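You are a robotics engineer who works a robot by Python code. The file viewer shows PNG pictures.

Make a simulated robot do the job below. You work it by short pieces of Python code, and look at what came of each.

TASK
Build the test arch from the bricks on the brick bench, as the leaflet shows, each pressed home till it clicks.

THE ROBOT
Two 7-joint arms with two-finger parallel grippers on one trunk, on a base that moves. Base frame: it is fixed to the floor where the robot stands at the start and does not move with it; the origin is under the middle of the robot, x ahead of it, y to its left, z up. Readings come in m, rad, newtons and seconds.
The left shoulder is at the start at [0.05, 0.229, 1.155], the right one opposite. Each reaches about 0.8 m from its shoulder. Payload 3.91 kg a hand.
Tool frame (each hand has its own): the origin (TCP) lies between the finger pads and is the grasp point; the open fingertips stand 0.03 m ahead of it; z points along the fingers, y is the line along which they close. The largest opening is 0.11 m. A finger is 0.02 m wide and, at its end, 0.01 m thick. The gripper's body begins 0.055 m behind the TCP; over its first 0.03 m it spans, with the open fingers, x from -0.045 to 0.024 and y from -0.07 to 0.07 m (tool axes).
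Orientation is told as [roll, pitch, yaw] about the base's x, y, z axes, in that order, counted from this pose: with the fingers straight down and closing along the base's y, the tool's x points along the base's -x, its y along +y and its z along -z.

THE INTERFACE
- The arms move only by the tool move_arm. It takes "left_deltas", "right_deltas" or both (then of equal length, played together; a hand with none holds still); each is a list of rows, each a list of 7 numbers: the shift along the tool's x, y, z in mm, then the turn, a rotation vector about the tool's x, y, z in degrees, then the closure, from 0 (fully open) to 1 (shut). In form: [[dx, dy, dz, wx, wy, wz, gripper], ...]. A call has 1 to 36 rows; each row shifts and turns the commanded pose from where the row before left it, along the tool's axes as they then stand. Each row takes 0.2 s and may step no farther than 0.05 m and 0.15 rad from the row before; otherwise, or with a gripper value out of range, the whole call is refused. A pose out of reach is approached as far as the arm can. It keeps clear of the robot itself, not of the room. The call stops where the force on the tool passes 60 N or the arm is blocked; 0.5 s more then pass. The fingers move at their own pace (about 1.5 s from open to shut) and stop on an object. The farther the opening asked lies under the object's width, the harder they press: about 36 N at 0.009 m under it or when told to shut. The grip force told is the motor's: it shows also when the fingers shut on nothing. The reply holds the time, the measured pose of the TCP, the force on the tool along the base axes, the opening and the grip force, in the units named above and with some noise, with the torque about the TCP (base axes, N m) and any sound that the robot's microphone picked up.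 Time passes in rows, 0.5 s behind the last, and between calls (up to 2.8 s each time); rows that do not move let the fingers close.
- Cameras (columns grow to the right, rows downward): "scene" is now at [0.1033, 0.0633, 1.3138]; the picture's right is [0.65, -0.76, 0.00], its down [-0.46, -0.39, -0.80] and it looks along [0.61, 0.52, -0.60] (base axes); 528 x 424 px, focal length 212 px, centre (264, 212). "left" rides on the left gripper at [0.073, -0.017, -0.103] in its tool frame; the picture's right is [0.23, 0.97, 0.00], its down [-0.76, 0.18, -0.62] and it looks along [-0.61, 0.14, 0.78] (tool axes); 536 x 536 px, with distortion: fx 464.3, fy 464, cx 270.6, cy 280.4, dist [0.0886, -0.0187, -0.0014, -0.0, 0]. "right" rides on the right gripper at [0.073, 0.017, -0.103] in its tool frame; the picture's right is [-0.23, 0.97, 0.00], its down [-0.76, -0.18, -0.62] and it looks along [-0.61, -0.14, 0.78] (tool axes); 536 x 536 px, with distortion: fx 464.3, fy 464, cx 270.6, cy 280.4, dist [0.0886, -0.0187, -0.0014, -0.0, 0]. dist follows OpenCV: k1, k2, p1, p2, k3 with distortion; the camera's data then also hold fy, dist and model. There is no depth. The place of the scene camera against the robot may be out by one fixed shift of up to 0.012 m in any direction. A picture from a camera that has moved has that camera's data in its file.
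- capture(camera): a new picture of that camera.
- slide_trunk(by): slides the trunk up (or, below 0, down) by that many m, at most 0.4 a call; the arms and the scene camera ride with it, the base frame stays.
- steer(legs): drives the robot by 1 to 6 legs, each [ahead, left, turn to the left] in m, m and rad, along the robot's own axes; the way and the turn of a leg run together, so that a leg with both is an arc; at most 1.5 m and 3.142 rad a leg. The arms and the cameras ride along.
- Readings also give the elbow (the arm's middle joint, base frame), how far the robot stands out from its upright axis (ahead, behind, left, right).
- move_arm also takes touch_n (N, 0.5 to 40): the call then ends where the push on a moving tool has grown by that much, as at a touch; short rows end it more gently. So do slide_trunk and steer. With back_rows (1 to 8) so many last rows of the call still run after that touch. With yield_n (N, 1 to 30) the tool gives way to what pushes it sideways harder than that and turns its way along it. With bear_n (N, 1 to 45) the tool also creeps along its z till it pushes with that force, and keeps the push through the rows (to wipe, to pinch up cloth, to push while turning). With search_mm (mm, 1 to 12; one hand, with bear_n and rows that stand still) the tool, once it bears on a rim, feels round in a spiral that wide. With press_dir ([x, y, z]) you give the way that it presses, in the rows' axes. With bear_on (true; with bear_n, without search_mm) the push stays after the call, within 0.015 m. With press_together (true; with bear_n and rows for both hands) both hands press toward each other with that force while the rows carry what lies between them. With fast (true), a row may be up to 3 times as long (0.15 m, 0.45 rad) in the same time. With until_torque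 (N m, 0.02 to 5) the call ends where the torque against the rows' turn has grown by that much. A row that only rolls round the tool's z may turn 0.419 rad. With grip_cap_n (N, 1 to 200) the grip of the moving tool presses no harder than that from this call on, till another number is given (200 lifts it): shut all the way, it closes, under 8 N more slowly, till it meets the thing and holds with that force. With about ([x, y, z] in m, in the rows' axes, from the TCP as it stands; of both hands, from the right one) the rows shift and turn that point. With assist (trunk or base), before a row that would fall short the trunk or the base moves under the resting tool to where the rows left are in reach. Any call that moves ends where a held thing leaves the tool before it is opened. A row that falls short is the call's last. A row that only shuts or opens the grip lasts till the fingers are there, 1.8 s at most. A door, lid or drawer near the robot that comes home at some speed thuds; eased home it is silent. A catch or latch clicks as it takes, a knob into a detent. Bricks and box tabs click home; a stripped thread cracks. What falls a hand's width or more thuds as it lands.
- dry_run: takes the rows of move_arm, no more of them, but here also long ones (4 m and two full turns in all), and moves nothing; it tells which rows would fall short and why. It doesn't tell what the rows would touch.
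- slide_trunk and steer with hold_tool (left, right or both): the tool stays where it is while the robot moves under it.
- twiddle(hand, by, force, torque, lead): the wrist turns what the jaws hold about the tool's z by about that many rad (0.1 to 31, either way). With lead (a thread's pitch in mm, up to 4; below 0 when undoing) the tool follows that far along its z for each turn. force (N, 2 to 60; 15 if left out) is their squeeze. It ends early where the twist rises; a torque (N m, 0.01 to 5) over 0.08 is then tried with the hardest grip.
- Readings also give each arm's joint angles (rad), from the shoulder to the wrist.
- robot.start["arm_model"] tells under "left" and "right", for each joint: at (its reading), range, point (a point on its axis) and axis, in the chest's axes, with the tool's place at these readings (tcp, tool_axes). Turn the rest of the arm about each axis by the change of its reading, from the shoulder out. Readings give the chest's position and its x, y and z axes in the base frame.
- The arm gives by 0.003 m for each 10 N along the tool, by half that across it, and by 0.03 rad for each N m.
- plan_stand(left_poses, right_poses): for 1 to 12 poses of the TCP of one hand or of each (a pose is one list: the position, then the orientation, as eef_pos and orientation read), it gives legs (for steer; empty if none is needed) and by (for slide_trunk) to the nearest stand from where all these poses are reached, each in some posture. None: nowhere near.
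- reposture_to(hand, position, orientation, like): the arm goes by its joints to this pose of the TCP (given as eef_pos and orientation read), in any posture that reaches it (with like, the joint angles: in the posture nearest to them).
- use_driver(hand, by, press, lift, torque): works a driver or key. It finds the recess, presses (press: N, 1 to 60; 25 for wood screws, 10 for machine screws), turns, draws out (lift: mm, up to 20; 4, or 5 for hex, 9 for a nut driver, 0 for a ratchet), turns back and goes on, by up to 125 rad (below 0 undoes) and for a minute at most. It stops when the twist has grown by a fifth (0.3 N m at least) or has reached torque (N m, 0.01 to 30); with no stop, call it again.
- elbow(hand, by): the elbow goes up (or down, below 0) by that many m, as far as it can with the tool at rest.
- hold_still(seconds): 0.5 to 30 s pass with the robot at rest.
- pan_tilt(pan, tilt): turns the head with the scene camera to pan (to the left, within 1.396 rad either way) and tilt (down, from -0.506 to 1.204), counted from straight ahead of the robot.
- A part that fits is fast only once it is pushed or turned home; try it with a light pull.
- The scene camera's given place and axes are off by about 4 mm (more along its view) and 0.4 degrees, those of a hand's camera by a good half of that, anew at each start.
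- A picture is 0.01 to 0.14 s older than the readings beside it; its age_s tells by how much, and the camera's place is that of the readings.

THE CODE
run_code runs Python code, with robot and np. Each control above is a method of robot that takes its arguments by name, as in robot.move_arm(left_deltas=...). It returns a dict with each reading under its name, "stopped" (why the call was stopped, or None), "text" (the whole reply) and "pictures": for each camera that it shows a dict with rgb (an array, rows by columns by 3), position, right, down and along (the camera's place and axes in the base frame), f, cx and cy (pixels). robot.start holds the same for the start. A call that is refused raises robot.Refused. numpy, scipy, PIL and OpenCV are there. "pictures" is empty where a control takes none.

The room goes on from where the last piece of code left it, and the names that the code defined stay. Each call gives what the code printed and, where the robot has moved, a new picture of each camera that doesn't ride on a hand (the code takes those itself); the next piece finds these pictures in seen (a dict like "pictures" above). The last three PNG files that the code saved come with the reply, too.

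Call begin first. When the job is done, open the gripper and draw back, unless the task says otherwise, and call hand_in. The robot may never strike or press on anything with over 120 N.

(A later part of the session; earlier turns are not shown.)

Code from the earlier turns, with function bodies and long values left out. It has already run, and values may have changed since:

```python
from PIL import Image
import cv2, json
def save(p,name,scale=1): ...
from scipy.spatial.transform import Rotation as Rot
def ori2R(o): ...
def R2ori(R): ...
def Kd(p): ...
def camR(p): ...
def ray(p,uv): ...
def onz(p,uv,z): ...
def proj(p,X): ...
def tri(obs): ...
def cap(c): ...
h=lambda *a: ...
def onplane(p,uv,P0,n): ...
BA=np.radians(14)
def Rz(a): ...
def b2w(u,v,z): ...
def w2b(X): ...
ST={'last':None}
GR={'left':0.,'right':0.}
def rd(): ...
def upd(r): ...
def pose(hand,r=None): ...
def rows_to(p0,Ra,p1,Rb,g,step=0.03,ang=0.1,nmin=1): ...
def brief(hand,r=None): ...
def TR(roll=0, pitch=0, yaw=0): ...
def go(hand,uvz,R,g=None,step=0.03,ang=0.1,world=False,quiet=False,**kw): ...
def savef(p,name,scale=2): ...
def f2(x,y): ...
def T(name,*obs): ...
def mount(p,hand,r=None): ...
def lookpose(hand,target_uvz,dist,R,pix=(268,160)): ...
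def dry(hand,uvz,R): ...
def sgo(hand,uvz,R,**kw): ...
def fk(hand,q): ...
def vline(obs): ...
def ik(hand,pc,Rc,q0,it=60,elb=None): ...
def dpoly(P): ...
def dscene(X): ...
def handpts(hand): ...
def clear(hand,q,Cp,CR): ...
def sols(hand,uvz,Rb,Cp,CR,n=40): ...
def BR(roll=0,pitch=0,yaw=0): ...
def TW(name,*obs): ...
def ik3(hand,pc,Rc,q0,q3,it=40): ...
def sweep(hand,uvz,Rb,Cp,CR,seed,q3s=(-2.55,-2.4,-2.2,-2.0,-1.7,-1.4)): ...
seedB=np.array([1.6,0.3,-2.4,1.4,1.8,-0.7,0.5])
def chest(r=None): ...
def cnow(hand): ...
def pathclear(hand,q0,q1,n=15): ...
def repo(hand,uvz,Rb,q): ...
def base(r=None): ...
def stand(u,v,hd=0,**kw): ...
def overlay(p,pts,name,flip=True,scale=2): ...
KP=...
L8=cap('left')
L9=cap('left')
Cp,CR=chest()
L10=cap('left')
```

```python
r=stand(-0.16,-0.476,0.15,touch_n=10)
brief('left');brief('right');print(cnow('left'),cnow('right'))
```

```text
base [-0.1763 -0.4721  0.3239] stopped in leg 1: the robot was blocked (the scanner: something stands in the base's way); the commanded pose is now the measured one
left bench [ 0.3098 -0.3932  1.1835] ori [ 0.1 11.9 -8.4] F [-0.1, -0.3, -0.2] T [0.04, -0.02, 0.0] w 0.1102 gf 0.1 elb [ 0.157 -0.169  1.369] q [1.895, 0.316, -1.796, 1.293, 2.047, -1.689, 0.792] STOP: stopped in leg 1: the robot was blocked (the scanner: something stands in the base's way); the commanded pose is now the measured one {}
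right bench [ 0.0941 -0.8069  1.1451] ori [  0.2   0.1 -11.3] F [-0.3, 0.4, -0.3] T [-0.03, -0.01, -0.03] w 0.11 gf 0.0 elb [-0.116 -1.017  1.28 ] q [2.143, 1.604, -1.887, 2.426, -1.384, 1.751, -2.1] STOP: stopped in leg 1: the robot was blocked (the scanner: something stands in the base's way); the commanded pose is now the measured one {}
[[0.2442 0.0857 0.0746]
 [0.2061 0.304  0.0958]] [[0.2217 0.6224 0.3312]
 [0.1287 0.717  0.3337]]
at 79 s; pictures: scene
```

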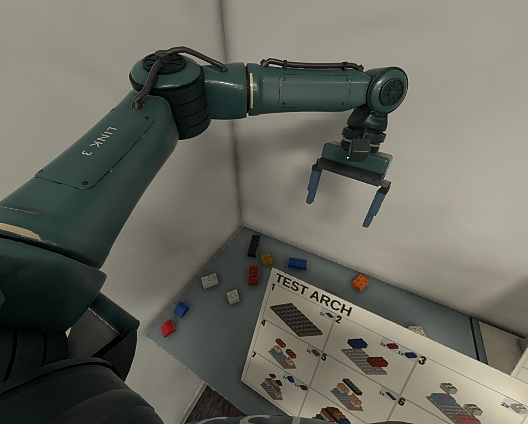

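```python
r=upd(robot.elbow(hand='left',by=0.12));brief('left');print(r['text'][-250:]);print(cnow('left'))
Cp,CR=chest();print(Cp)
seedR=np.array([1.6,0.3,-2.4,1.4,-1.3,0.7,-2.])
for n,uvz,yaw,pit in [('plateR',(0.295,-0.517,0.843),-97,0),('plateL',(0.306,-0.422,0.843),-97,0),('plateTop',(0.30,-0.47,0.92),-97,0),('orange1',(0.429,-0.514,0.836),-25,-20),('black',(0.394,-0.132,0.836),15,0),('blue',(0.40,-0.307,0.836),15,0),('yellow',(0.361,-0.207,0.836),-50,0),('red',(0.281,-0.197,0.836),20,0),('white',(0.185,-0.18,0.836),-40,0)]:
    print(n);sweep('left',uvz,BR(0,pit,yaw),Cp,CR,seedB,(-2.5,-2.2,-1.8))
print('RIGHT')
for n,uvz,yaw,pit in [('plateR',(0.295,-0.517,0.843),-97,0),('plateL',(0.306,-0.422,0.843),-97,0),('orange1',(0.429,-0.514,0.836),-25,-20),('orange2',(0.305,-0.598,0.836),-80,0),('white',(0.341,-0.678,0.836),-60,0)]:
    print(n);sweep('right',uvz,BR(0,pit,yaw),Cp,CR,[1.6,0.1,-2.4,1.4,-1.3,0.7,-0.5],(-2.5,-2.2,-1.8))
```

```text
left bench [ 0.3097 -0.3934  1.1837] ori [ 0.2 11.8 -8.4] F [0.0, 0.7, 0.3] T [0.05, 0.03, 0.0] w 0.1102 gf 0.1 elb [ 0.116 -0.236  1.466] q [2.278, 0.07, -2.499, 1.293, 2.679, -1.361, 0.464] STOP: None {}
, heading: [0.2381, 0.2373, 0.25]
stands out: [0.582, 0.295, 0.306, 0.603]
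chest position: [0.2366, 0.232, 1.2781]
chest axes: [[0.9696, 0.2448, 0.0003], [-0.2448, 0.9696, 0.0004], [-0.0002, -0.0005, 1.0]]
head pan, tilt: [0.499, 0.7]
stops so far: 2
[[0.2849 0.1543 0.0749]
 [0.2067 0.3039 0.0959]]
[-0.1791 -0.4768  1.2781]
plateR
    [0.036 0.165 0.13  0.089 0.39  0.118] [ 1.48 -0.25 -2.5   0.96  2.12 -0.8  -0.67] [ 0.17 -0.33  1.23]
    [0.027 0.165 0.13  0.089 0.39  0.118] [ 1.36 -0.13 -2.2   0.96  1.75 -0.96 -0.59] [ 0.17 -0.3   1.2 ]
    [-0.001  0.165  0.13   0.089  0.39   0.118] [ 1.16 -0.05 -1.8   0.96  1.34 -1.18 -0.59] [ 0.15 -0.28  1.15]
plateL
    [0.049 0.165 0.119 0.099 0.295 0.107] [ 1.54 -0.01 -2.5   1.18  2.01 -0.72 -0.7 ] [ 0.18 -0.26  1.25]
    [0.038 0.14  0.119 0.099 0.295 0.107] [ 1.41  0.13 -2.2   1.18  1.67 -0.91 -0.63] [ 0.17 -0.22  1.22]
    [0.012 0.113 0.119 0.099 0.295 0.107] [ 1.19  0.23 -1.8   1.18  1.32 -1.15 -0.65] [ 0.15 -0.2   1.16]
plateTop
    [0.068 0.165 0.125 0.057 0.343 0.113] [ 1.75 -0.11 -2.5   1.29  2.17 -0.77 -0.66] [ 0.18 -0.29  1.32]
    [0.068 0.165 0.125 0.057 0.343 0.113] [ 1.59  0.05 -2.2   1.29  1.8  -0.98 -0.54] [ 0.18 -0.25  1.27]
    [0.058 0.133 0.125 0.057 0.343 0.113] [ 1.35  0.16 -1.8   1.29  1.43 -1.26 -0.52] [ 0.17 -0.22  1.21]
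orange1
    -2.5 None
    -2.2 None
    -1.8 None
black
    [0.15  0.054 0.031 0.204 0.035 0.029] [ 1.37  0.39 -2.5   0.63  2.39 -0.88  0.28] [ 0.15 -0.14  1.21]
    [0.154 0.044 0.031 0.204 0.035 0.029] [ 1.3   0.45 -2.2   0.63  2.08 -0.95  0.35] [ 0.14 -0.13  1.19]
    [0.154 0.034 0.031 0.204 0.035 0.029] [ 1.19  0.49 -1.8   0.63  1.71 -1.06  0.39] [ 0.13 -0.12  1.17]
blue
    [0.077 0.147 0.025 0.16  0.21  0.023] [ 1.39  0.09 -2.5   0.67  2.3  -0.88  0.65] [ 0.17 -0.23  1.21]
    [0.074 0.13  0.025 0.16  0.21  0.023] [ 1.32  0.16 -2.2   0.67  1.97 -0.97  0.72] [ 0.17 -0.21  1.19]
    [0.064 0.117 0.025 0.16  0.21  0.023] [ 1.2   0.22 -1.8   0.67  1.58 -1.1   0.75] [ 0.15 -0.2   1.16]
yellow
    [0.129 0.057 0.064 0.175 0.112 0.041] [ 1.49  0.39 -2.5   1.01  2.15 -0.75 -0.47] [ 0.16 -0.14  1.24]
    [0.132 0.033 0.064 0.175 0.112 0.041] [ 1.38  0.49 -2.2   1.01  1.84 -0.88 -0.39] [ 0.14 -0.12  1.21]
    [0.13  0.017 0.064 0.175 0.112 0.041] [ 1.2   0.56 -1.8   1.01  1.52 -1.05 -0.37] [ 0.12 -0.1   1.18]
red
    [0.099 0.001 0.144 0.084 0.098 0.138] [ 1.57  0.59 -2.5   1.44  1.74 -0.65  1.11] [ 0.13 -0.08  1.26]
    [ 0.099 -0.027  0.144  0.084  0.098  0.138] [ 1.41  0.72 -2.2   1.44  1.53 -0.83  1.13] [ 0.11 -0.06  1.23]
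    [ 0.099 -0.044  0.144  0.084  0.098  0.138] [ 1.17  0.8  -1.8   1.44  1.33 -1.03  1.09] [ 0.08 -0.04  1.18]
white
    [ 0.075 -0.059  0.24   0.073  0.093  0.221] [ 1.57  0.84 -2.5   1.81  1.27 -0.68  0.41] [ 0.09 -0.02  1.26]
    [ 0.075 -0.081  0.24   0.073  0.093  0.22 ] [ 1.38  0.96 -2.2   1.81  1.2  -0.85  0.32] [ 0.05 -0.    1.23]
    [ 0.075 -0.093  0.24   0.073  0.093  0.221] [ 1.07  1.04 -1.8   1.81  1.11 -1.02  0.23] [0.02 0.01 1.19]
RIGHT
plateR
    [0.044 0.439 0.13  0.089 0.395 0.118] [ 1.55 -0.03 -2.5   1.21 -1.16  0.71 -0.39] [ 0.18 -0.68  1.25]
    [0.034 0.439 0.13  0.089 0.395 0.118] [ 1.41  0.11 -2.2   1.21 -1.5   0.91 -0.32] [ 0.18 -0.72  1.22]
    [0.002 0.439 0.13  0.089 0.395 0.118] [ 1.18  0.21 -1.8   1.21 -1.84  1.16 -0.35] [ 0.15 -0.75  1.16]
plateL
    [0.037 0.344 0.119 0.099 0.3   0.107] [ 1.43 -0.29 -2.5   0.84 -0.98  0.85 -0.48] [ 0.16 -0.6   1.22]
    [0.028 0.344 0.119 0.099 0.3   0.107] [ 1.33 -0.19 -2.2   0.84 -1.35  0.99 -0.41] [ 0.16 -0.63  1.2 ]
    [-0.     0.344  0.119  0.099  0.3    0.107] [ 1.16 -0.12 -1.8   0.84 -1.77  1.17 -0.41] [ 0.15 -0.65  1.15]
orange1
    [0.021 0.409 0.055 0.181 0.405 0.005] [ 1.26 -0.25 -2.5   0.42 -1.27  0.83 -1.85] [ 0.15 -0.62  1.17]
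    [0.012 0.409 0.055 0.181 0.405 0.005] [ 1.21 -0.2  -2.2   0.42 -1.59  0.9  -1.84] [ 0.15 -0.63  1.16]
    [-0.005  0.409  0.055  0.181  0.405  0.005] [ 1.13 -0.17 -1.8   0.42 -1.99  0.99 -1.87] [ 0.14 -0.63  1.15]
orange2
    [0.046 0.52  0.12  0.103 0.471 0.103] [ 1.55  0.17 -2.5   1.28 -1.24  0.68 -0.78] [ 0.18 -0.75  1.25]
    [0.033 0.52  0.12  0.103 0.471 0.103] [ 1.41  0.31 -2.2   1.28 -1.54  0.88 -0.73] [ 0.17 -0.78  1.22]
    [-0.001  0.52   0.12   0.103  0.471  0.103] [ 1.18  0.41 -1.8   1.28 -1.83  1.11 -0.76] [ 0.14 -0.81  1.16]
white
    [0.059 0.6   0.084 0.135 0.555 0.061] [ 1.52  0.31 -2.5   1.15 -1.12  0.71 -1.44] [ 0.17 -0.79  1.25]
    [0.044 0.6   0.084 0.135 0.555 0.061] [ 1.4   0.42 -2.2   1.15 -1.42  0.87 -1.37] [ 0.16 -0.82  1.22]
    [0.023 0.6   0.084 0.135 0.555 0.061] [ 1.2   0.5  -1.8   1.15 -1.72  1.07 -1.37] [ 0.13 -0.84  1.17]
at 80 s; pictures: scene
```

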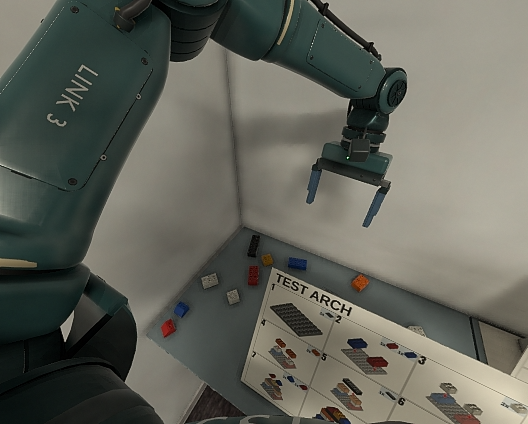

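```python
r=stand(-0.182,-0.56,base()[2],touch_n=10)
brief('left');brief('right');print(cnow('left'),cnow('right'));print(chest())
```

```text
base [-0.1861 -0.5625 -0.3636] None
left bench [ 0.3057 -0.4797  1.1816] ori [-0.1 11.9 -8.7] F [0.0, 0.1, -0.8] T [0.0, -0.02, 0.01] w 0.1102 gf 0.1 elb [ 0.112 -0.322  1.468] q [2.276, 0.07, -2.496, 1.295, 2.676, -1.363, 0.468] STOP: None {}
right bench [ 0.0859 -0.8942  1.146 ] ori [  0.2   0.1 -11.6] F [-0.2, 0.2, -0.2] T [-0.02, -0.02, -0.02] w 0.11 gf 0.0 elb [-0.126 -1.102  1.28 ] q [2.143, 1.604, -1.887, 2.426, -1.384, 1.751, -2.1] STOP: None {}
[[0.2814 0.2393 0.0808]
 [0.2033 0.3903 0.102 ]] [[0.2576 0.7068 0.3386]
 [0.1634 0.8023 0.3408]]
(array([-0.1848, -0.5607,  1.2792]), array([[ 1.    ,  0.0009,  0.0001],
       [-0.0009,  1.    ,  0.0003],
       [-0.0001, -0.0003,  1.    ]]))
at 83 s; pictures: scene
```

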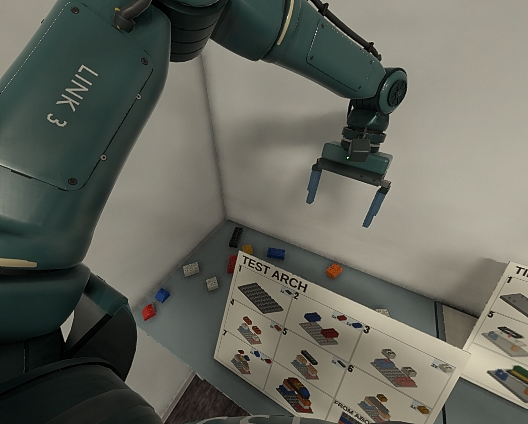

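```python
from scipy.spatial.transform import Slerp
def bpose(hand,r=None):
    p,R=pose(hand,r);return w2b(p),Rz(-BA)@R
def predict(hand,uvz,Rb,n=6,dq3=(0,0.15)):
    Cp,CR=chest();p0,Ra=bpose(hand);q=np.array(ST['last'][hand+'_joint angles'])
    sl=Slerp([0,1],Rot.from_matrix([Ra,Rb]));C=[];ok=True
    for d in dq3:
        qq=q.copy()
        for s in np.linspace(0,1,n+1)[1:]:
            q2=ik3(hand,CR.T@(p0+(np.array(uvz)-p0)*s-Cp),CR.T@sl(s).as_matrix(),qq,max(q[2],-2.54)+d*s)
            if q2 is None: ok=False;break
            qq=q2;C.append(clear(hand,qq,Cp,CR))
    return (np.min(C,0) if C else None),ok
def mv(hand,uvz,Rb,g=None,chunk=0.08,cang=50,lim=0.012,keep=-2.3,quiet=False,step=0.02,ang=0.1,**kw):
    uvz=np.array(uvz,float)
    c,ok=predict(hand,uvz,Rb,10,(0,))
    if not ok or c.min()<lim: raise RuntimeError(f'predicted ok={ok} clear={c}')
    t=dry(hand,uvz,Rz(BA)@Rb)
    if 'every row is in reach' not in t: raise RuntimeError(t)
    p0,Ra=bpose(hand);sl=Slerp([0,1],Rot.from_matrix([Ra,Rb]))
    n=max(1,int(np.ceil(np.linalg.norm(uvz-p0)/chunk)),int(np.ceil(np.degrees(Rot.from_matrix(Ra.T@Rb).magnitude())/cang)))
    for s in np.linspace(0,1,n+1)[1:]:
        if keep is not None and ST['last'][hand+'_joint angles'][2]>keep and ST['last'][hand+'_joint angles'][2]<-1:
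            upd(robot.elbow(hand=hand,by=0.03))
        p=p0+(uvz-p0)*s;R=sl(s).as_matrix()
        c,ok=predict(hand,p,R,3)
        if c is None or c.min()<lim-0.004: brief(hand);raise RuntimeError(f'chunk predicted {c}')
        r=go(hand,p,Rz(BA)@R,g=g,quiet=True,step=step,ang=ang,**kw)
        if r['stopped']: raise RuntimeError('stopped')
    if not quiet: brief(hand);print('   clear',np.round(cnow(hand).ravel(),3))
    return r
def still(hand,n=2):
    return upd(robot.move_arm(**{hand+'_deltas':[[0,0,0,0,0,0,GR[hand]]]*n}))
def shot(hand,name=None,wait=0.6):
    r=upd(robot.hold_still(seconds=wait));p=cap(hand);p['tcp'],p['R']=pose(hand);p['hand']=hand
    if name: savef(p,name)
    return p
CAL=[]
mv('left',(0.31,-0.44,1.13),BR(0,0,-90))
CAL.append(shot('left'))
mv('left',(0.31,-0.42,1.0),BR(0,0,-90))
CAL.append(shot('left','a.png'))
mv('left',(0.31,-0.44,0.92),BR(0,0,-90))
CAL.append(shot('left','b.png'))
```

```text
left bench [ 0.3088 -0.44    1.1292] ori [ -0.2   0.2 -90. ] F [-0.3, -0.3, -0.4] T [0.05, 0.02, 0.01] w 0.1102 gf 0.0 elb [ 0.124 -0.215  1.398] q [2.033, 0.445, -2.098, 1.571, 2.005, -1.286, -0.621] STOP: None {}
   clear [0.225 0.132 0.115 0.133 0.316 0.105]
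left bench [ 0.3117 -0.4202  0.9978] ori [  0.5  -0.1 -89.9] F [-0.2, -0.2, 0.4] T [0.01, 0.0, 0.01] w 0.1102 gf 0.0 elb [ 0.147 -0.212  1.331] q [1.801, 0.454, -2.201, 1.562, 1.808, -1.052, -0.586] STOP: None {}
   clear [0.117 0.128 0.116 0.062 0.294 0.104]
left bench [ 0.3094 -0.4419  0.9184] ori [ -0.1  -0.1 -89.9] F [0.0, 0.8, 0.0] T [0.01, 0.01, -0.04] w 0.1102 gf 0.0 elb [ 0.164 -0.245  1.278] q [1.609, 0.346, -2.213, 1.419, 1.724, -0.955, -0.557] STOP: None {}
   clear [0.077 0.16  0.114 0.071 0.317 0.104]
at 97 s; pictures: scene, a.png, b.png
```

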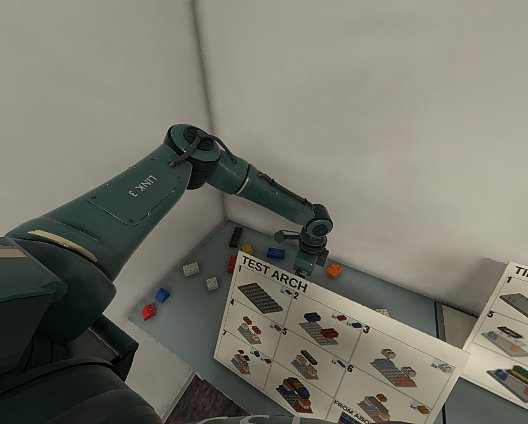

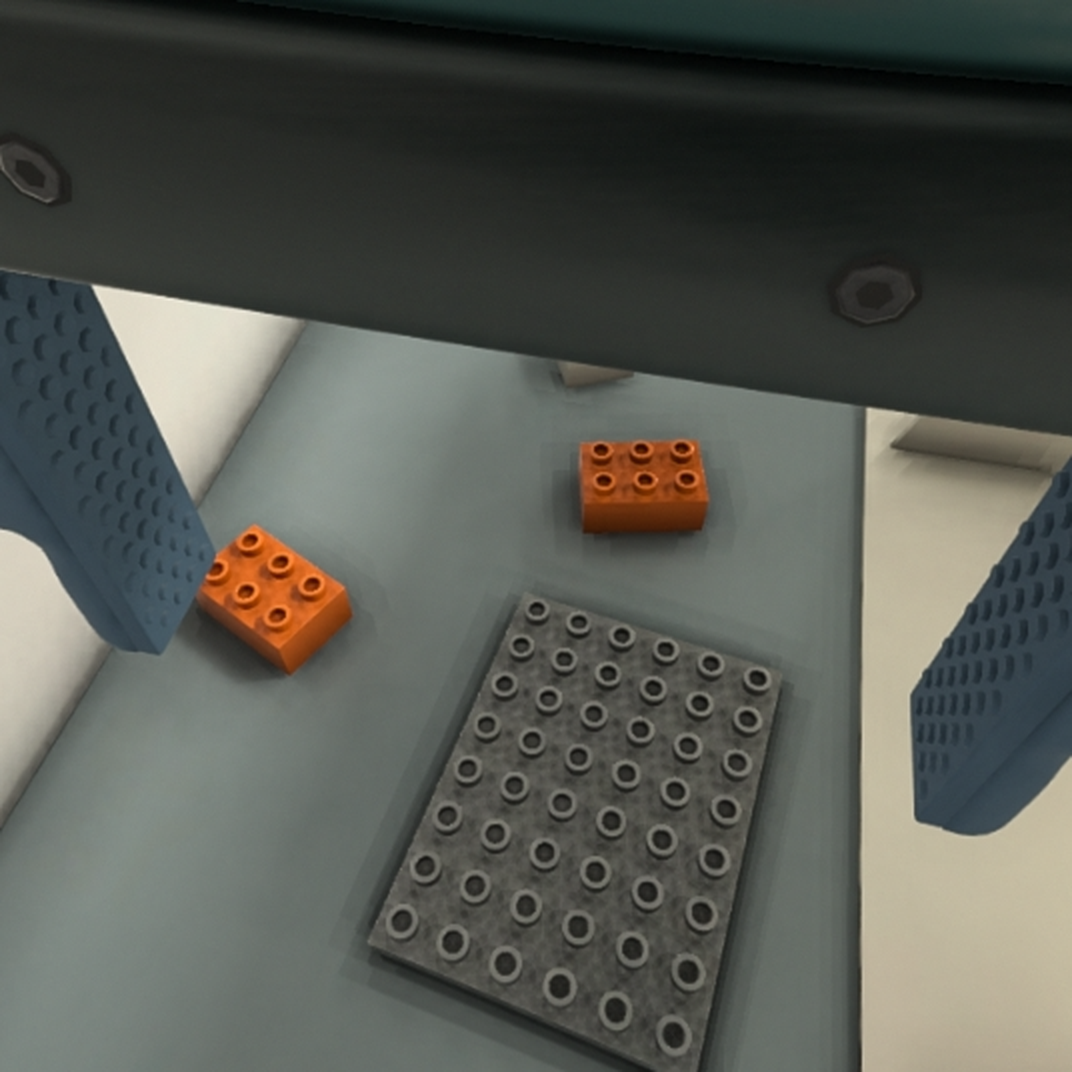

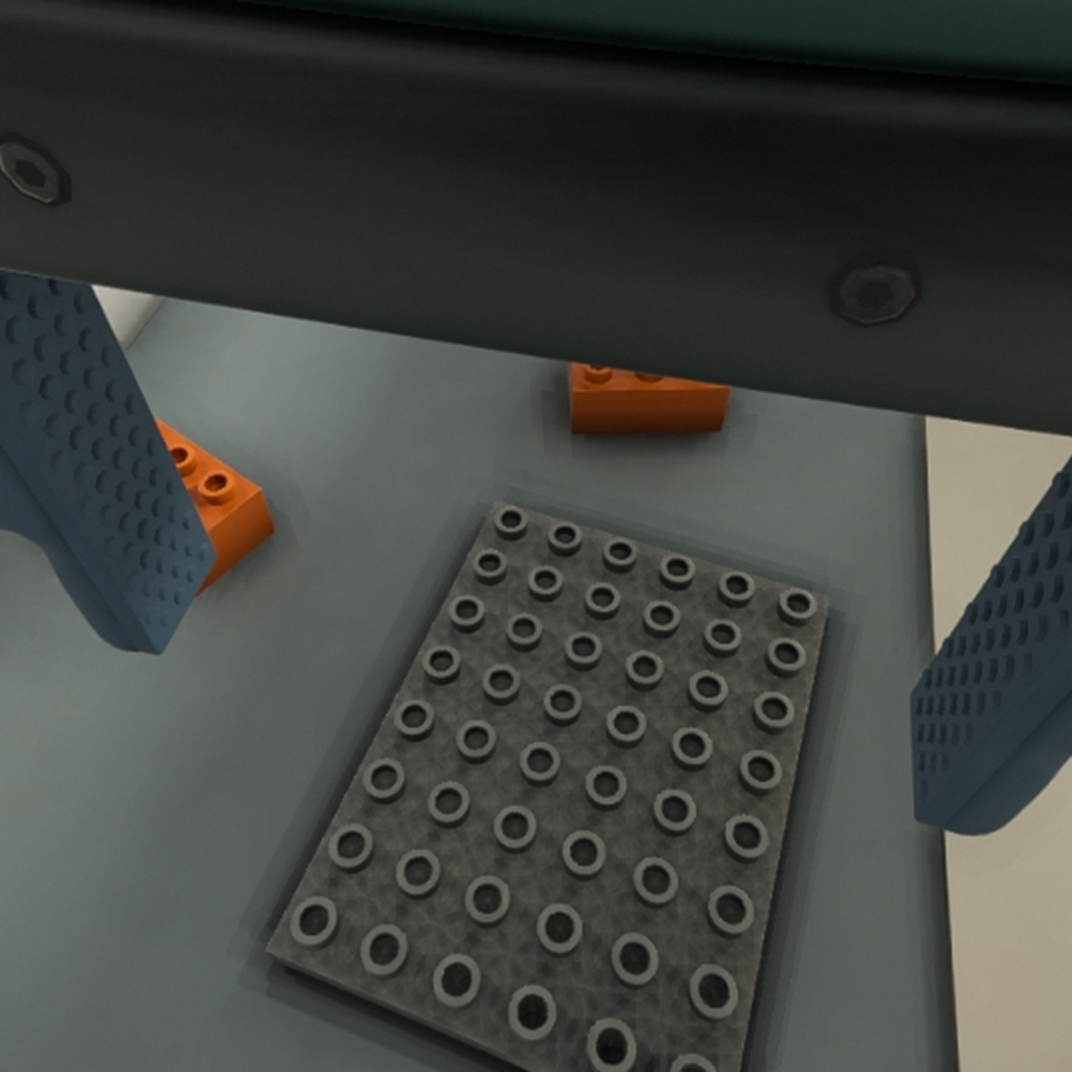

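```python
for uvz,o in [((0.31,-0.45,0.87),(0,0,-90)),((0.325,-0.44,0.94),(0,0,-135)),((0.325,-0.47,0.95),(0,0,-180)),((0.32,-0.47,0.875),(0,0,-180)),((0.315,-0.45,0.90),(0,0,-120)),((0.31,-0.47,0.92),(0,18,-90)),((0.31,-0.45,0.93),(12,5,-90)),((0.305,-0.45,0.93),(0,0,-45)),((0.31,-0.44,0.94),(0,0,-90))]:
    mv('left',uvz,BR(*o),quiet=True);print(np.round(cnow('left').min(),3),ST['last']['left_joint angles']);CAL.append(shot('left'))
def montage(ps,name,nc=3,sc=0.75):
    ims=[cv2.resize(np.ascontiguousarray(p['rgb'][::-1,::-1][130:]),None,fx=sc,fy=sc,interpolation=cv2.INTER_AREA) for p in ps]
    while len(ims)%nc: ims.append(ims[0]*0)
    Image.fromarray(np.vstack([np.hstack(ims[i:i+nc]) for i in range(0,len(ims),nc)])).save(name)
montage(CAL,'a.png')
```

```text
0.056 [1.525, 0.278, -2.253, 1.316, 1.724, -0.887, -0.571]
0.064 [1.609, 0.379, -2.121, 1.4, 1.712, -1.051, -1.389]
0.052 [1.634, 0.3, -2.117, 1.365, 1.756, -1.075, -2.138]
0.058 [1.496, 0.234, -2.196, 1.248, 1.717, -0.944, -2.15]
0.072 [1.55, 0.314, -2.185, 1.351, 1.703, -0.965, -1.098]
0.07 [1.548, 0.11, -2.185, 1.237, 1.62, -1.269, -0.422]
0.043 [1.63, 0.342, -2.194, 1.581, 1.363, -0.997, -0.222]
0.033 [1.583, 0.382, -2.114, 1.47, 1.644, -1.037, 0.279]
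0.064 [1.606, 0.4, -2.114, 1.456, 1.676, -1.049, -0.548]
at 129 s; pictures: scene, a.png
```

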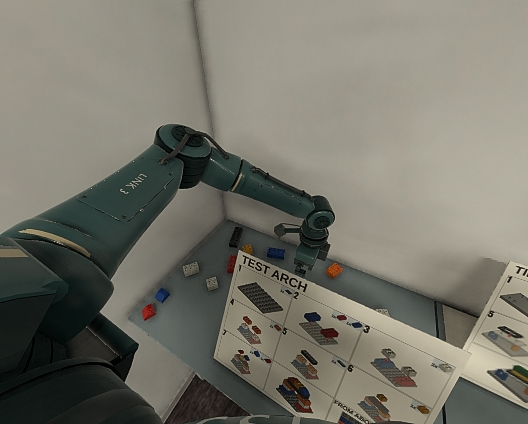

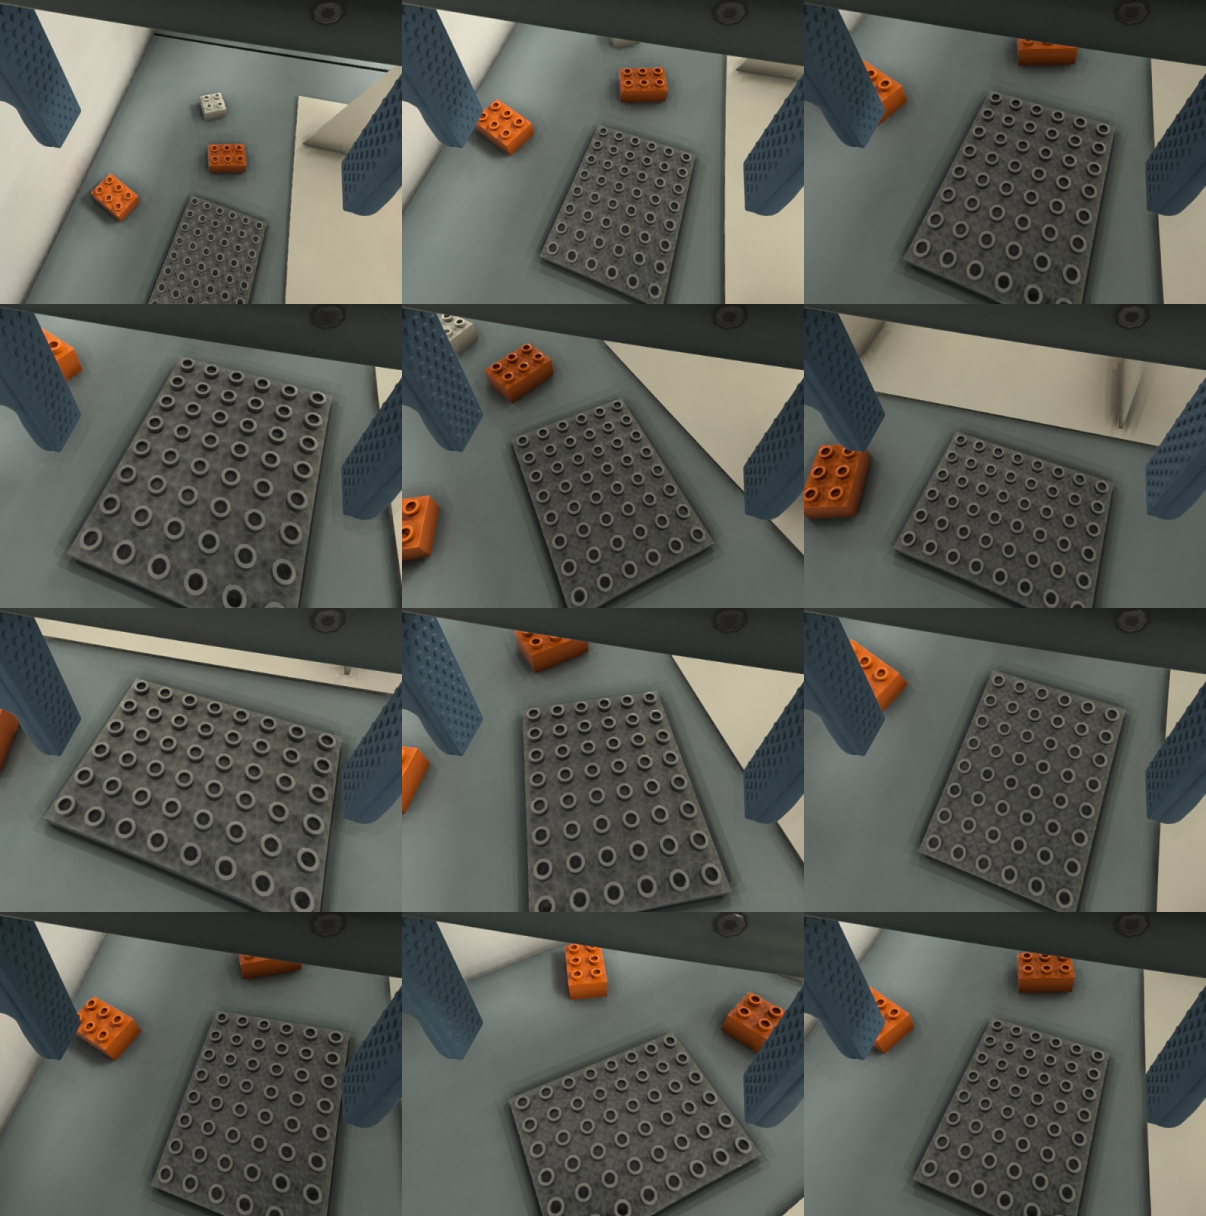

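```python
from scipy.optimize import least_squares
from scipy.ndimage import map_coordinates, gaussian_filter
CX={'left':np.zeros(6),'right':np.zeros(6)}
def bcam(p,cx=None):
    cx=CX[p['hand']] if cx is None else cx
    R=Rz(-BA)@camR(p);o=w2b(p['position'])
    return o+R@cx[:3],R@Rot.from_rotvec(cx[3:]).as_matrix()
def projc(p,Xc):
    x=Xc[...,0]/Xc[...,2];y=Xc[...,1]/Xc[...,2];r2=x*x+y*y
    k1,k2,p1,p2,k3=p['dist'];f=1+k1*r2+k2*r2*r2
    xd=x*f+2*p1*x*y+p2*(r2+2*x*x);yd=y*f+p1*(r2+2*y*y)+2*p2*x*y
    return np.stack([p['f']*xd+p['cx']+POFF,p['fy']*yd+p['cy']+POFF],-1)
POFF=0.0
def pj(p,X,cx=None):
    o,R=bcam(p,cx);return projc(p,(np.array(X,float)-o)@R)
def bz(p,uv,z,cx=None):
    o,R=bcam(p,cx);K,d=Kd(p)
    x=cv2.undistortPoints(np.array(uv,float).reshape(-1,1,2)-POFF,K,d).reshape(-1,2)
    v=np.c_[x,np.ones(len(x))]@R.T;X=o+v*((z-o[2])/v[:,2])[:,None]
    return X[0] if np.ndim(uv)==1 else X
def rect(p,c,half,res,z,yaw=0):
    s=np.arange(-half,half+res/2,res);A,B=np.meshgrid(s,s,indexing='ij')
    ca,sa=np.cos(yaw),np.sin(yaw)
    X=np.stack([c[0]+ca*A-sa*B,c[1]+sa*A+ca*B,A*0+z],-1);uv=pj(p,X).astype(np.float32)
    return cv2.remap(p['rgb'],uv[...,0],uv[...,1],cv2.INTER_CUBIC)
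def topview(p,c,half,res,z,yaw=0): return np.ascontiguousarray(rect(p,c,half,res,z,yaw)[::-1,::-1])
PITCH=0.016
def grid(nx,ny):  # local x along nx
    return np.array([[(i-(nx-1)/2)*PITCH,(j-(ny-1)/2)*PITCH,0] for i in range(nx) for j in range(ny)])
def place(P,pose4): return P@Rz(pose4[3]).T+np.array(pose4[:3])
PL=np.array([0.3004,-0.4695,0.8105,np.radians(-96.8)])
ims=[]
for p in [CAL[3],CAL[6]]:
    ims.append(topview(p,PL,0.075,0.00025,PL[2],PL[3]))
Image.fromarray(np.hstack(ims)).save('a.png')
```

```text
at 129 s; pictures: a.png
```

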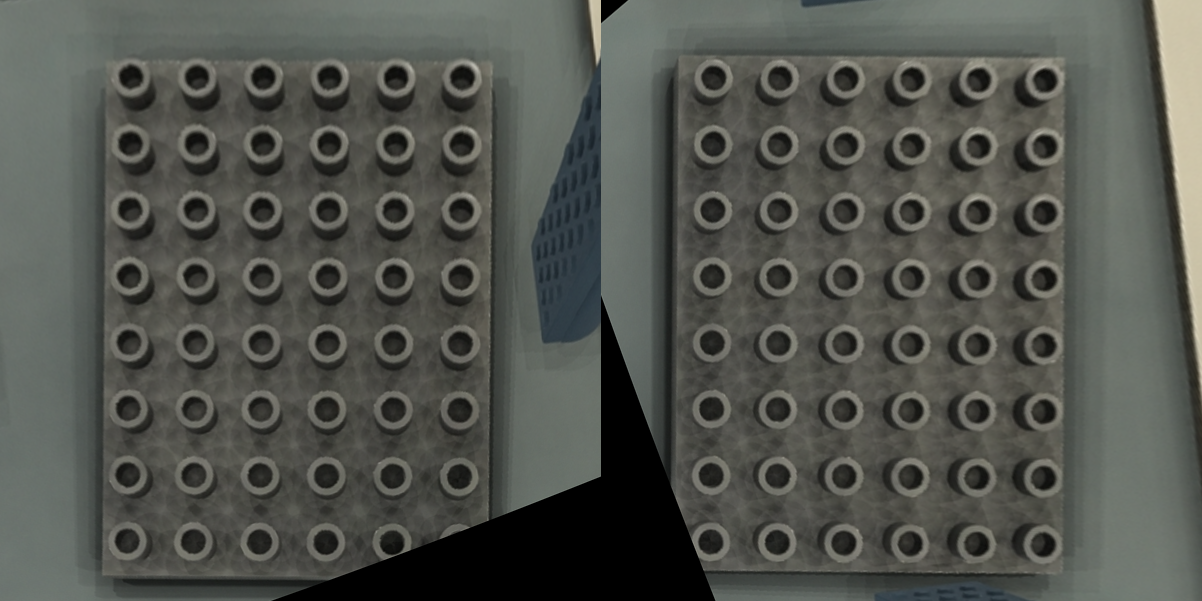

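```python
RES=0.0002
def ringT(ri=0.0029,ro=0.00465):
    s=np.arange(-0.006,0.00601,RES);r=np.hypot(*np.meshgrid(s,s,indexing='ij'))
    sg=0.0005
    # derivative-of-gaussian edges: bright between ri and ro
    t=(r-ri)*np.exp(-(r-ri)**2/(2*sg*sg))-0.7*(r-ro)*np.exp(-(r-ro)**2/(2*sg*sg))
    return (t-t.mean()).astype(np.float32)
RT=ringT()
FM={}
def vis_mask(hand):
    m=np.ones((536,536),np.uint8)
    poly=np.array([(0,0),(1072,0),(1072,445),(0,280)])/2
    if hand=='right': poly=np.array([(0,0),(1072,0),(1072,290),(0,452)])/2
    cv2.fillPoly(m,[poly.astype(np.int32)],0);return m[::-1,::-1]
VM={h_:vis_mask(h_) for h_ in('left','right')}
def gray(im): return np.log(im.astype(np.float32).max(2)*0.5+im.astype(np.float32).mean(2)*0.5+15)
def findstud(p,X,sr=0.004):
    uv=pj(p,X+np.array([[.006,0,0],[-.006,0,0],[0,.006,0],[0,-.006,0]]))
    if uv.min()<1 or uv.max()>534 or not VM[p['hand']][uv[:,1].astype(int),uv[:,0].astype(int)].all(): return None
    g=gray(rect(p,X,0.006+sr,RES,X[2]))
    M=cv2.matchTemplate(g,RT,cv2.TM_CCOEFF_NORMED)
    M2=cv2.matchTemplate(g,RT,cv2.TM_CCOEFF)
    i,j=np.unravel_index(M2.argmax(),M.shape)
    if min(i,j)==0 or i==M.shape[0]-1 or j==M.shape[1]-1: return None
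    di=0.5*(M2[i-1,j]-M2[i+1,j])/(M2[i-1,j]-2*M2[i,j]+M2[i+1,j]);dj=0.5*(M2[i,j-1]-M2[i,j+1])/(M2[i,j-1]-2*M2[i,j]+M2[i,j+1])
    Y=X+np.array([(i+di)*RES-sr,(j+dj)*RES-sr,0])
    return pj(p,Y),float(M[i,j]),Y
G=grid(8,6);PL=np.array([0.3004,-0.4695,0.815,np.radians(-97)])
def detect(ps,P,sr,th=0.3):
    obs=[]
    for k,p in enumerate(ps):
        for i,X in enumerate(P):
            d=findstud(p,X,sr)
            if d and d[1]>th: obs.append((k,i,*d[0],d[1]))
    return np.array(obs)
def calib(ps,obs,PL,hand,fixpitch=False):
    def res(x):
        P=place(G*x[10],x[6:10]);out=[]
        for k,p in enumerate(ps):
            o=obs[obs[:,0]==k]
            out.append((pj(p,P[o[:,1].astype(int)],x[:6])-o[:,2:4]).ravel())
        return np.r_[np.concatenate(out),x[:3]/0.004,x[3:6]/0.01,(x[10]-1)*(1e5 if fixpitch else 1)]
    s=least_squares(res,np.r_[CX[hand],PL,1],loss='soft_l1',f_scale=0.5,x_scale=[.001]*3+[.003]*3+[.001]*3+[.01,.01])
    return s.x,s.fun[:-7].reshape(-1,2)
for it in range(3):
    obs=detect(CAL,place(G,PL),0.005 if it==0 else 0.002)
    x,e=calib(CAL,obs,PL,'left');CX['left']=x[:6];PL=x[6:10]
    print(len(obs),x[:3]*1000,np.degrees(x[3:6]),PL,np.degrees(PL[3]),x[10],np.sqrt((e**2).mean()),np.median(obs[:,4]))
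for k in range(len(CAL)): print(k,(obs[:,0]==k).sum(),e[obs[:,0]==k].mean(0),e[obs[:,0]==k].std(0))
```

```text
208 [-1.9761  0.1663  6.7297] [-0.0496  0.9873 -0.7758] [ 0.3034 -0.4692  0.81   -1.6762] -96.03689738375391 1.0042745805184172 0.5789558415818913 0.6960886418819427
494 [-1.0428  0.7297  6.0406] [-0.1727  0.8865 -1.3122] [ 0.304  -0.47    0.8104 -1.6682] -95.57966914113595 1.0077549086844932 1.0242963787615473 0.6886860728263855
547 [-0.8605  0.7145  6.414 ] [-0.2057  0.7523 -1.1209] [ 0.304  -0.4701  0.8105 -1.6728] -95.84477428749615 1.006722767178271 1.0777866800351994 0.6843845844268799
0 37 [1.0219 0.568 ] [0.0984 0.1057]
1 48 [-0.2895 -0.4468] [0.3199 0.4002]
2 46 [ 2.2167 -0.1627] [0.0958 0.1044]
3 46 [0.0598 0.2876] [0.3563 0.4605]
4 48 [-0.9933  0.6969] [0.3132 0.0784]
5 46 [-0.6337 -0.7469] [0.2673 0.2671]
6 47 [2.6036 0.2419] [0.4292 0.3769]
7 46 [-2.5049 -0.687 ] [0.424  0.2969]
8 48 [ 1.2478 -0.3141] [0.1112 0.1159]
9 45 [-0.993   0.3435] [0.3343 0.1113]
10 44 [-0.3567 -0.0784] [0.2139 0.193 ]
11 46 [0.4684 0.2618] [0.1409 0.0554]
at 129 s; pictures: none, as the robot has not moved
```

```python
def pnp(p,P,uv):
    K,d=Kd(p);ok,rv,tv=cv2.solvePnP(P.astype(float),uv.astype(float)-POFF,K,d,flags=cv2.SOLVEPNP_SQPNP)
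    rv,tv=cv2.solvePnPRefineLM(P.astype(float),uv.astype(float)-POFF,K,d,rv,tv)
    R=cv2.Rodrigues(rv)[0];e=projc(p,P@R.T+tv.ravel())-uv
    return R,tv.ravel(),e
for k,p in enumerate(CAL):
    o=obs[obs[:,0]==k];R,t,e=pnp(p,G[o[:,1].astype(int)],o[:,2:4])
    oc,Rc=bcam(p);Rw=Rc@R;tw=oc+Rc@t
    mt,mR=p['R'].T@(p['position']-p['tcp']),p['R'].T@camR(p)
    print(k,np.round(e.std(),2),'plate',np.round(tw*1000,1),np.round(Rot.from_matrix(Rw).as_euler('xyz',degrees=True),2),'mount',np.round(mt*1000,1),np.round(Rot.from_matrix(mR).as_rotvec(degrees=True),2))
```

```text
0 0.04 plate [ 303.1 -469.6  811.8] [ -0.38  -0.06 -96.  ] mount [  74.3  -16.8 -102.9] [-32.6  -25.85  73.71]
1 0.03 plate [ 304.2 -470.1  810.8] [ -0.5   -0.17 -96.03] mount [  72.9  -17.3 -102.1] [-32.44 -25.88  73.75]
2 0.04 plate [ 302.9 -469.7  812. ] [ -0.45  -0.25 -96.01] mount [  72.3  -17.5 -102.8] [-32.46 -25.81  73.9 ]
3 0.05 plate [ 303.9 -469.1  812. ] [ -0.48  -0.19 -95.92] mount [  72.4  -17.6 -104. ] [-32.39 -25.74  73.7 ]
4 0.03 plate [ 304.9 -469.6  811.6] [ -0.38   0.12 -96.01] mount [  74.1  -16.8 -102.5] [-32.51 -25.88  73.84]
5 0.04 plate [ 304.1 -470.5  811.5] [ -0.11   0.34 -95.91] mount [  71.8  -17.5 -103.3] [-32.49 -25.67  73.67]
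6 0.04 plate [ 304.7 -469.   812.1] [ -0.27   0.39 -95.93] mount [  73.8  -18.2 -103.5] [-32.44 -25.78  73.67]
7 0.04 plate [ 305.1 -470.2  811.5] [ -0.47  -0.04 -95.9 ] mount [  73.5  -16.3 -102.7] [-32.41 -25.79  73.61]
8 0.04 plate [ 303.4 -470.1  812.2] [  0.06  -0.16 -95.91] mount [  72.5  -19.3 -103.4] [-32.5  -25.79  73.6 ]
9 0.04 plate [ 304.3 -469.4  811.5] [ -0.29  -0.38 -96.04] mount [  73.4  -16.  -102.3] [-32.36 -25.81  73.85]
10 0.04 plate [ 303.9 -469.7  811.3] [ -0.13  -0.24 -95.88] mount [  72.   -17.3 -103.7] [-32.55 -25.63  73.65]
11 0.04 plate [ 303.7 -469.5  811.7] [ -0.39  -0.18 -95.99] mount [  73.6  -17.1 -104.1] [-32.38 -25.86  73.86]
at 129 s; pictures: none, as the robot has not moved
```

```python
def platefit(p,PL,G=G,sr=0.003):
    o=detect([p],place(G,PL),sr);R,t,e=pnp(p,G[o[:,1].astype(int)],o[:,2:4]);return R,t,e
for i in range(6):
    p=shot('left',wait=0.5+0.3*i);R,t,e=platefit(p,PL)
    cam=Rz(PL[3])@(-R.T@t)+PL[:3]
    print(ST['last']['clock'],'tcp',np.round(w2b(p['tcp'])*1000,1),'cam given',np.round(bcam(p)[0]*1000,1),'cam pnp',np.round(cam*1000,2),ST['last']['chest position'],ST['last']['left_orientation'],ST['last']['left_joint angles'])
```

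```text
129.8 tcp [ 310.6 -441.9  938.6] cam given [ 293.3 -372.8 1037.8] cam pnp [ 291.6  -373.9  1036.72] [0.2521, 0.1484, 1.2783] [0.001, -0.002, -1.322] [1.606, 0.398, -2.114, 1.457, 1.674, -1.049, -0.545]
130.6 tcp [ 310.6 -441.9  938.6] cam given [ 293.3 -372.8 1037.8] cam pnp [ 291.59 -373.87 1036.72] [0.2521, 0.1484, 1.2783] [0.001, -0.002, -1.322] [1.606, 0.398, -2.114, 1.457, 1.674, -1.049, -0.545]
131.7 tcp [ 310.7 -441.8  938.6] cam given [ 293.2 -372.7 1037.8] cam pnp [ 291.59 -373.83 1036.72] [0.2521, 0.1484, 1.2783] [0.001, -0.002, -1.322] [1.606, 0.398, -2.114, 1.457, 1.674, -1.049, -0.545]
133.1 tcp [ 310.6 -441.8  938.6] cam given [ 293.2 -372.7 1037.8] cam pnp [ 291.59 -373.86 1036.73] [0.2521, 0.1484, 1.2783] [0.001, -0.002, -1.322] [1.606, 0.398, -2.114, 1.457, 1.674, -1.049, -0.545]
134.8 tcp [ 310.7 -441.8  938.6] cam given [ 293.2 -372.7 1037.8] cam pnp [ 291.59 -373.84 1036.71] [0.2521, 0.1484, 1.2783] [0.001, -0.002, -1.322] [1.606, 0.398, -2.114, 1.457, 1.674, -1.049, -0.545]
136.8 tcp [ 310.7 -441.8  938.6] cam given [ 293.2 -372.7 1037.8] cam pnp [ 291.6  -373.84 1036.72] [0.2521, 0.1484, 1.2783] [0.001, -0.002, -1.322] [1.606, 0.398, -2.114, 1.457, 1.674, -1.049, -0.545]
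at 137 s; pictures: scene
```

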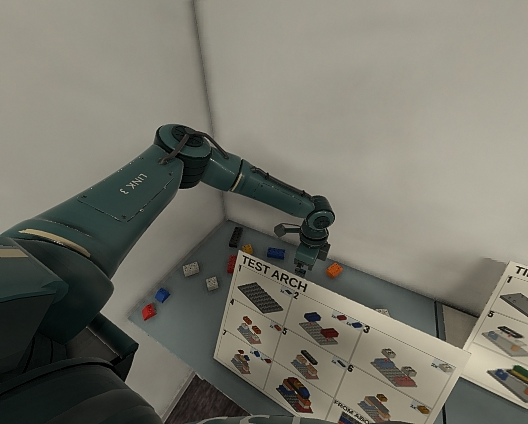

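```python
NOM={}
for hd,s in (('left',-1),('right',1)):
    M=np.array([[-0.23*s,0.97,0],[-0.76,-0.18*s,-0.62],[-0.61,-0.14*s,0.78]]).T
    U,S_,Vt=np.linalg.svd(M);NOM[hd]=[np.array([0.073,0.017*s,-0.103]),U@Vt]
CAL.append(p)
# mean given mount
mts=np.array([p['R'].T@(p['position']-p['tcp']) for p in CAL]);mRs=Rot.from_matrix([p['R'].T@camR(p) for p in CAL])
print(mts.mean(0),mts.std(0),mRs.mean().as_rotvec(degrees=True),Rot.from_matrix(NOM['left'][1]).as_rotvec(degrees=True))
NOM['left'][1]=mRs.mean().as_matrix()
PN=[platefit(p,PL)[:2] for p in CAL]
def posefit(ps,PN,hand,PL0,scale=True):
    def res(x):
        out=[]
        for p,(R,t) in zip(ps,PN):
            Rcam=Rz(x[9])@R.T;ocam=x[6:9]-Rcam@t*x[10]
            o1,R1=bcam(p,x[:6])
            Rt=Rz(-BA)@p['R'];Rn=Rt@NOM[hand][1];o2=w2b(p['tcp'])+Rt@NOM[hand][0]+Rn@x[:3];R2=Rn@Rot.from_rotvec(x[3:6]).as_matrix()
            for o_,R_ in((o1,R1),(o2,R2)):
                out+= [*((o_-ocam)/0.0006),*(Rot.from_matrix(R_@Rcam.T).as_rotvec()/0.002)]
        return np.r_[out,x[:3]/0.004,x[3:6]/0.01,(x[10]-1)*(1 if scale else 1e5)]
    s=least_squares(res,np.r_[CX[hand],PL0,1],x_scale=[.001]*3+[.003]*3+[.001]*3+[.01,.01])
    cov=np.linalg.inv(s.jac.T@s.jac)
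    return s.x,s.fun[:-7].reshape(-1,12),np.sqrt(np.diag(cov))
for sc in (True,False):
    x,e,sd=posefit(CAL,PN,'left',PL,sc)
    print(x[:3]*1000,np.degrees(x[3:6]),x[6:9],np.degrees(x[9]),x[10],'sd',sd*1000)
print(np.round(e*np.tile([.6]*3+[.115]*3,2),2))
```

```text
[ 0.0731 -0.0173 -0.1032] [0.0008 0.0008 0.0006] [-32.457  -25.7972  73.7436] [-32.4978 -25.8615  73.6086]
[-0.4043  1.7515  6.2242] [-0.1802  0.22    0.2371] [ 0.3039 -0.4701  0.8121] -97.35924705702747 1.000713194125713 sd [0.3303 0.7223 0.9501 0.399  1.8828 2.4621 0.2026 0.2047 1.1372 3.0711 1.85  ]
[-0.4092  1.7284  6.3493] [-0.1802  0.2198  0.2373] [ 0.3039 -0.4701  0.8121] -97.3595192297855 1.0000000208382593 sd [0.3299 0.7198 0.8929 0.399  1.8832 2.4625 0.2025 0.2036 1.1297 3.0716 0.01  ]
[[ 0.31 -0.35  0.39  0.11 -0.02 -0.03  0.09 -1.65  0.52  0.24  0.05 -0.06]
 [ 0.72 -0.38 -0.79  0.02  0.1  -0.06  0.98 -0.27  0.09  0.07  0.05 -0.02]
 [-0.9   0.17  0.27 -0.07  0.05 -0.05 -0.41  0.92  0.48 -0.08  0.09  0.1 ]
 [-0.26  0.41  0.42 -0.01  0.08  0.04  0.38  0.98 -0.58 -0.08  0.04 -0.01]
 [ 0.32  0.31  0.1  -0.04 -0.02 -0.05 -0.61 -0.29  0.56  0.03 -0.05  0.07]
 [-0.57 -0.23  0.11 -0.06 -0.06  0.05  0.63 -0.7  -0.18  0.    0.   -0.06]
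 [ 0.34  1.38  0.43  0.    0.1   0.04 -0.5   0.15 -0.09 -0.02  0.12 -0.03]
 [ 0.78 -0.27 -0.17 -0.08  0.05  0.07 -0.05 -0.31  0.09 -0.13 -0.   -0.05]
 [-0.94 -0.43  0.47 -0.04  0.01 -0.    1.35  0.18  0.23  0.01  0.04 -0.13]
 [ 0.3   0.55 -0.15  0.06  0.04 -0.05 -0.79  0.11  0.33 -0.02 -0.01  0.04]
 [-0.01 -0.42 -0.19  0.16 -0.05  0.08 -0.5   0.51 -0.87  0.04  0.01 -0.06]
 [-0.27  0.24  0.16  0.   -0.   -0.02 -0.1  -0.38 -0.9  -0.01 -0.05  0.12]
 [-0.29  0.14  0.13  0.02  0.   -0.02 -0.   -0.4  -0.83  0.01 -0.04  0.1 ]]
at 137 s; pictures: none, as the robot has not moved
```

```python
CX['left']=x[:6].copy();PL=x[6:10].copy()
def MOUNT(hand):
    t,R=NOM[hand];return t+R@CX[hand][:3],R@Rot.from_rotvec(CX[hand][3:]).as_matrix()
mv('left',(0.36,-0.36,0.95),BR(0,0,-60))
mv('left',(0.385,-0.315,0.92),BR(0,0,17.8))
p=shot('left','a.png')
def fit2d(Pl,Y):
    a=Pl[:,:2]-Pl[:,:2].mean(0);b=Y[:,:2]-Y[:,:2].mean(0)
    th=np.arctan2((a[:,0]*b[:,1]-a[:,1]*b[:,0]).sum(),(a*b).sum())
    sc=np.sqrt((b*b).sum()/(a*a).sum())
    c=Y[:,:2].mean(0)-Rz(th)[:2,:2]@Pl[:,:2].mean(0)
    return c,th,sc,(Pl[:,:2]@Rz(th)[:2,:2].T+c-Y[:,:2])
def locate(p,pose4,Pl,name=None,srs=(0.006,0.003,0.0015),th=0.2):
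    ps=np.array(pose4,float)
    for sr in srs:
        D=[findstud(p,X,sr) for X in place(Pl,ps)];ok=[i for i,d in enumerate(D) if d and d[1]>th]
        if len(ok)<2: print('few studs',ok);break
        Y=np.array([D[i][2] for i in ok]);c,a,sc,e=fit2d(Pl[ok],Y)
        while len(ok)>3 and np.linalg.norm(e,axis=1).max()>0.0012:
            j=np.linalg.norm(e,axis=1).argmax();ok.pop(j);Y=np.delete(Y,j,0);c,a,sc,e=fit2d(Pl[ok],Y)
        ps=np.array([*c,ps[2],ps[3]+(a-ps[3]+np.pi)%(2*np.pi)-np.pi])
    else:
        print('located',np.round(ps[:3]*1000,1),'yaw',round(np.degrees(ps[3]),2),'n',len(ok),'scale',round(sc,4),'err mm',np.round(np.abs(e).max()*1000,2),'ncc',np.round([D[i][1] for i in ok],2)[:12])
    if name:
        half=max(0.04,np.abs(Pl).max()+0.025);res=half/300
        im=topview(p,ps,half,res,ps[2],ps[3]).copy()
        for X in Pl: cv2.circle(im,(int(round((300-X[1]/res)*16)),int(round((300-X[0]/res)*16))),int(0.0029/res*16),(0,255,0),1,cv2.LINE_AA,4)
        Image.fromarray(im).save(name)
    return ps
ZS=0.8237
B=locate(p,[0.4005,-0.305,ZS,np.radians(-72.2)],grid(4,2),'b.png')
```

```text
left bench [ 0.3565 -0.3623  0.9543] ori [ -0.1   0.1 -59.9] F [0.0, 0.1, 0.0] T [0.01, 0.04, 0.0] w 0.1102 gf 0.2 elb [ 0.149 -0.206  1.293] q [1.628, 0.48, -2.173, 1.279, 1.813, -1.042, -0.328] STOP: None {}
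   clear [0.12  0.122 0.066 0.096 0.257 0.043]
left bench [ 0.3819 -0.3147  0.9195] ori [-0.1  0.2 17.9] F [-0.5, 0.1, 0.1] T [-0.01, 0.0, -0.03] w 0.1102 gf 0.1 elb [ 0.147 -0.203  1.256] q [1.555, 0.489, -2.171, 1.08, 1.878, -1.038, 0.826] STOP: None {}
   clear [0.11  0.119 0.042 0.11  0.215 0.038]
located [ 406.6 -303.   823.7] yaw -73.17 n 8 scale 1.0087 err mm 0.24 ncc [0.7  0.63 0.75 0.69 0.75 0.7  0.69 0.68]
at 147 s; pictures: scene, a.png, b.png
```

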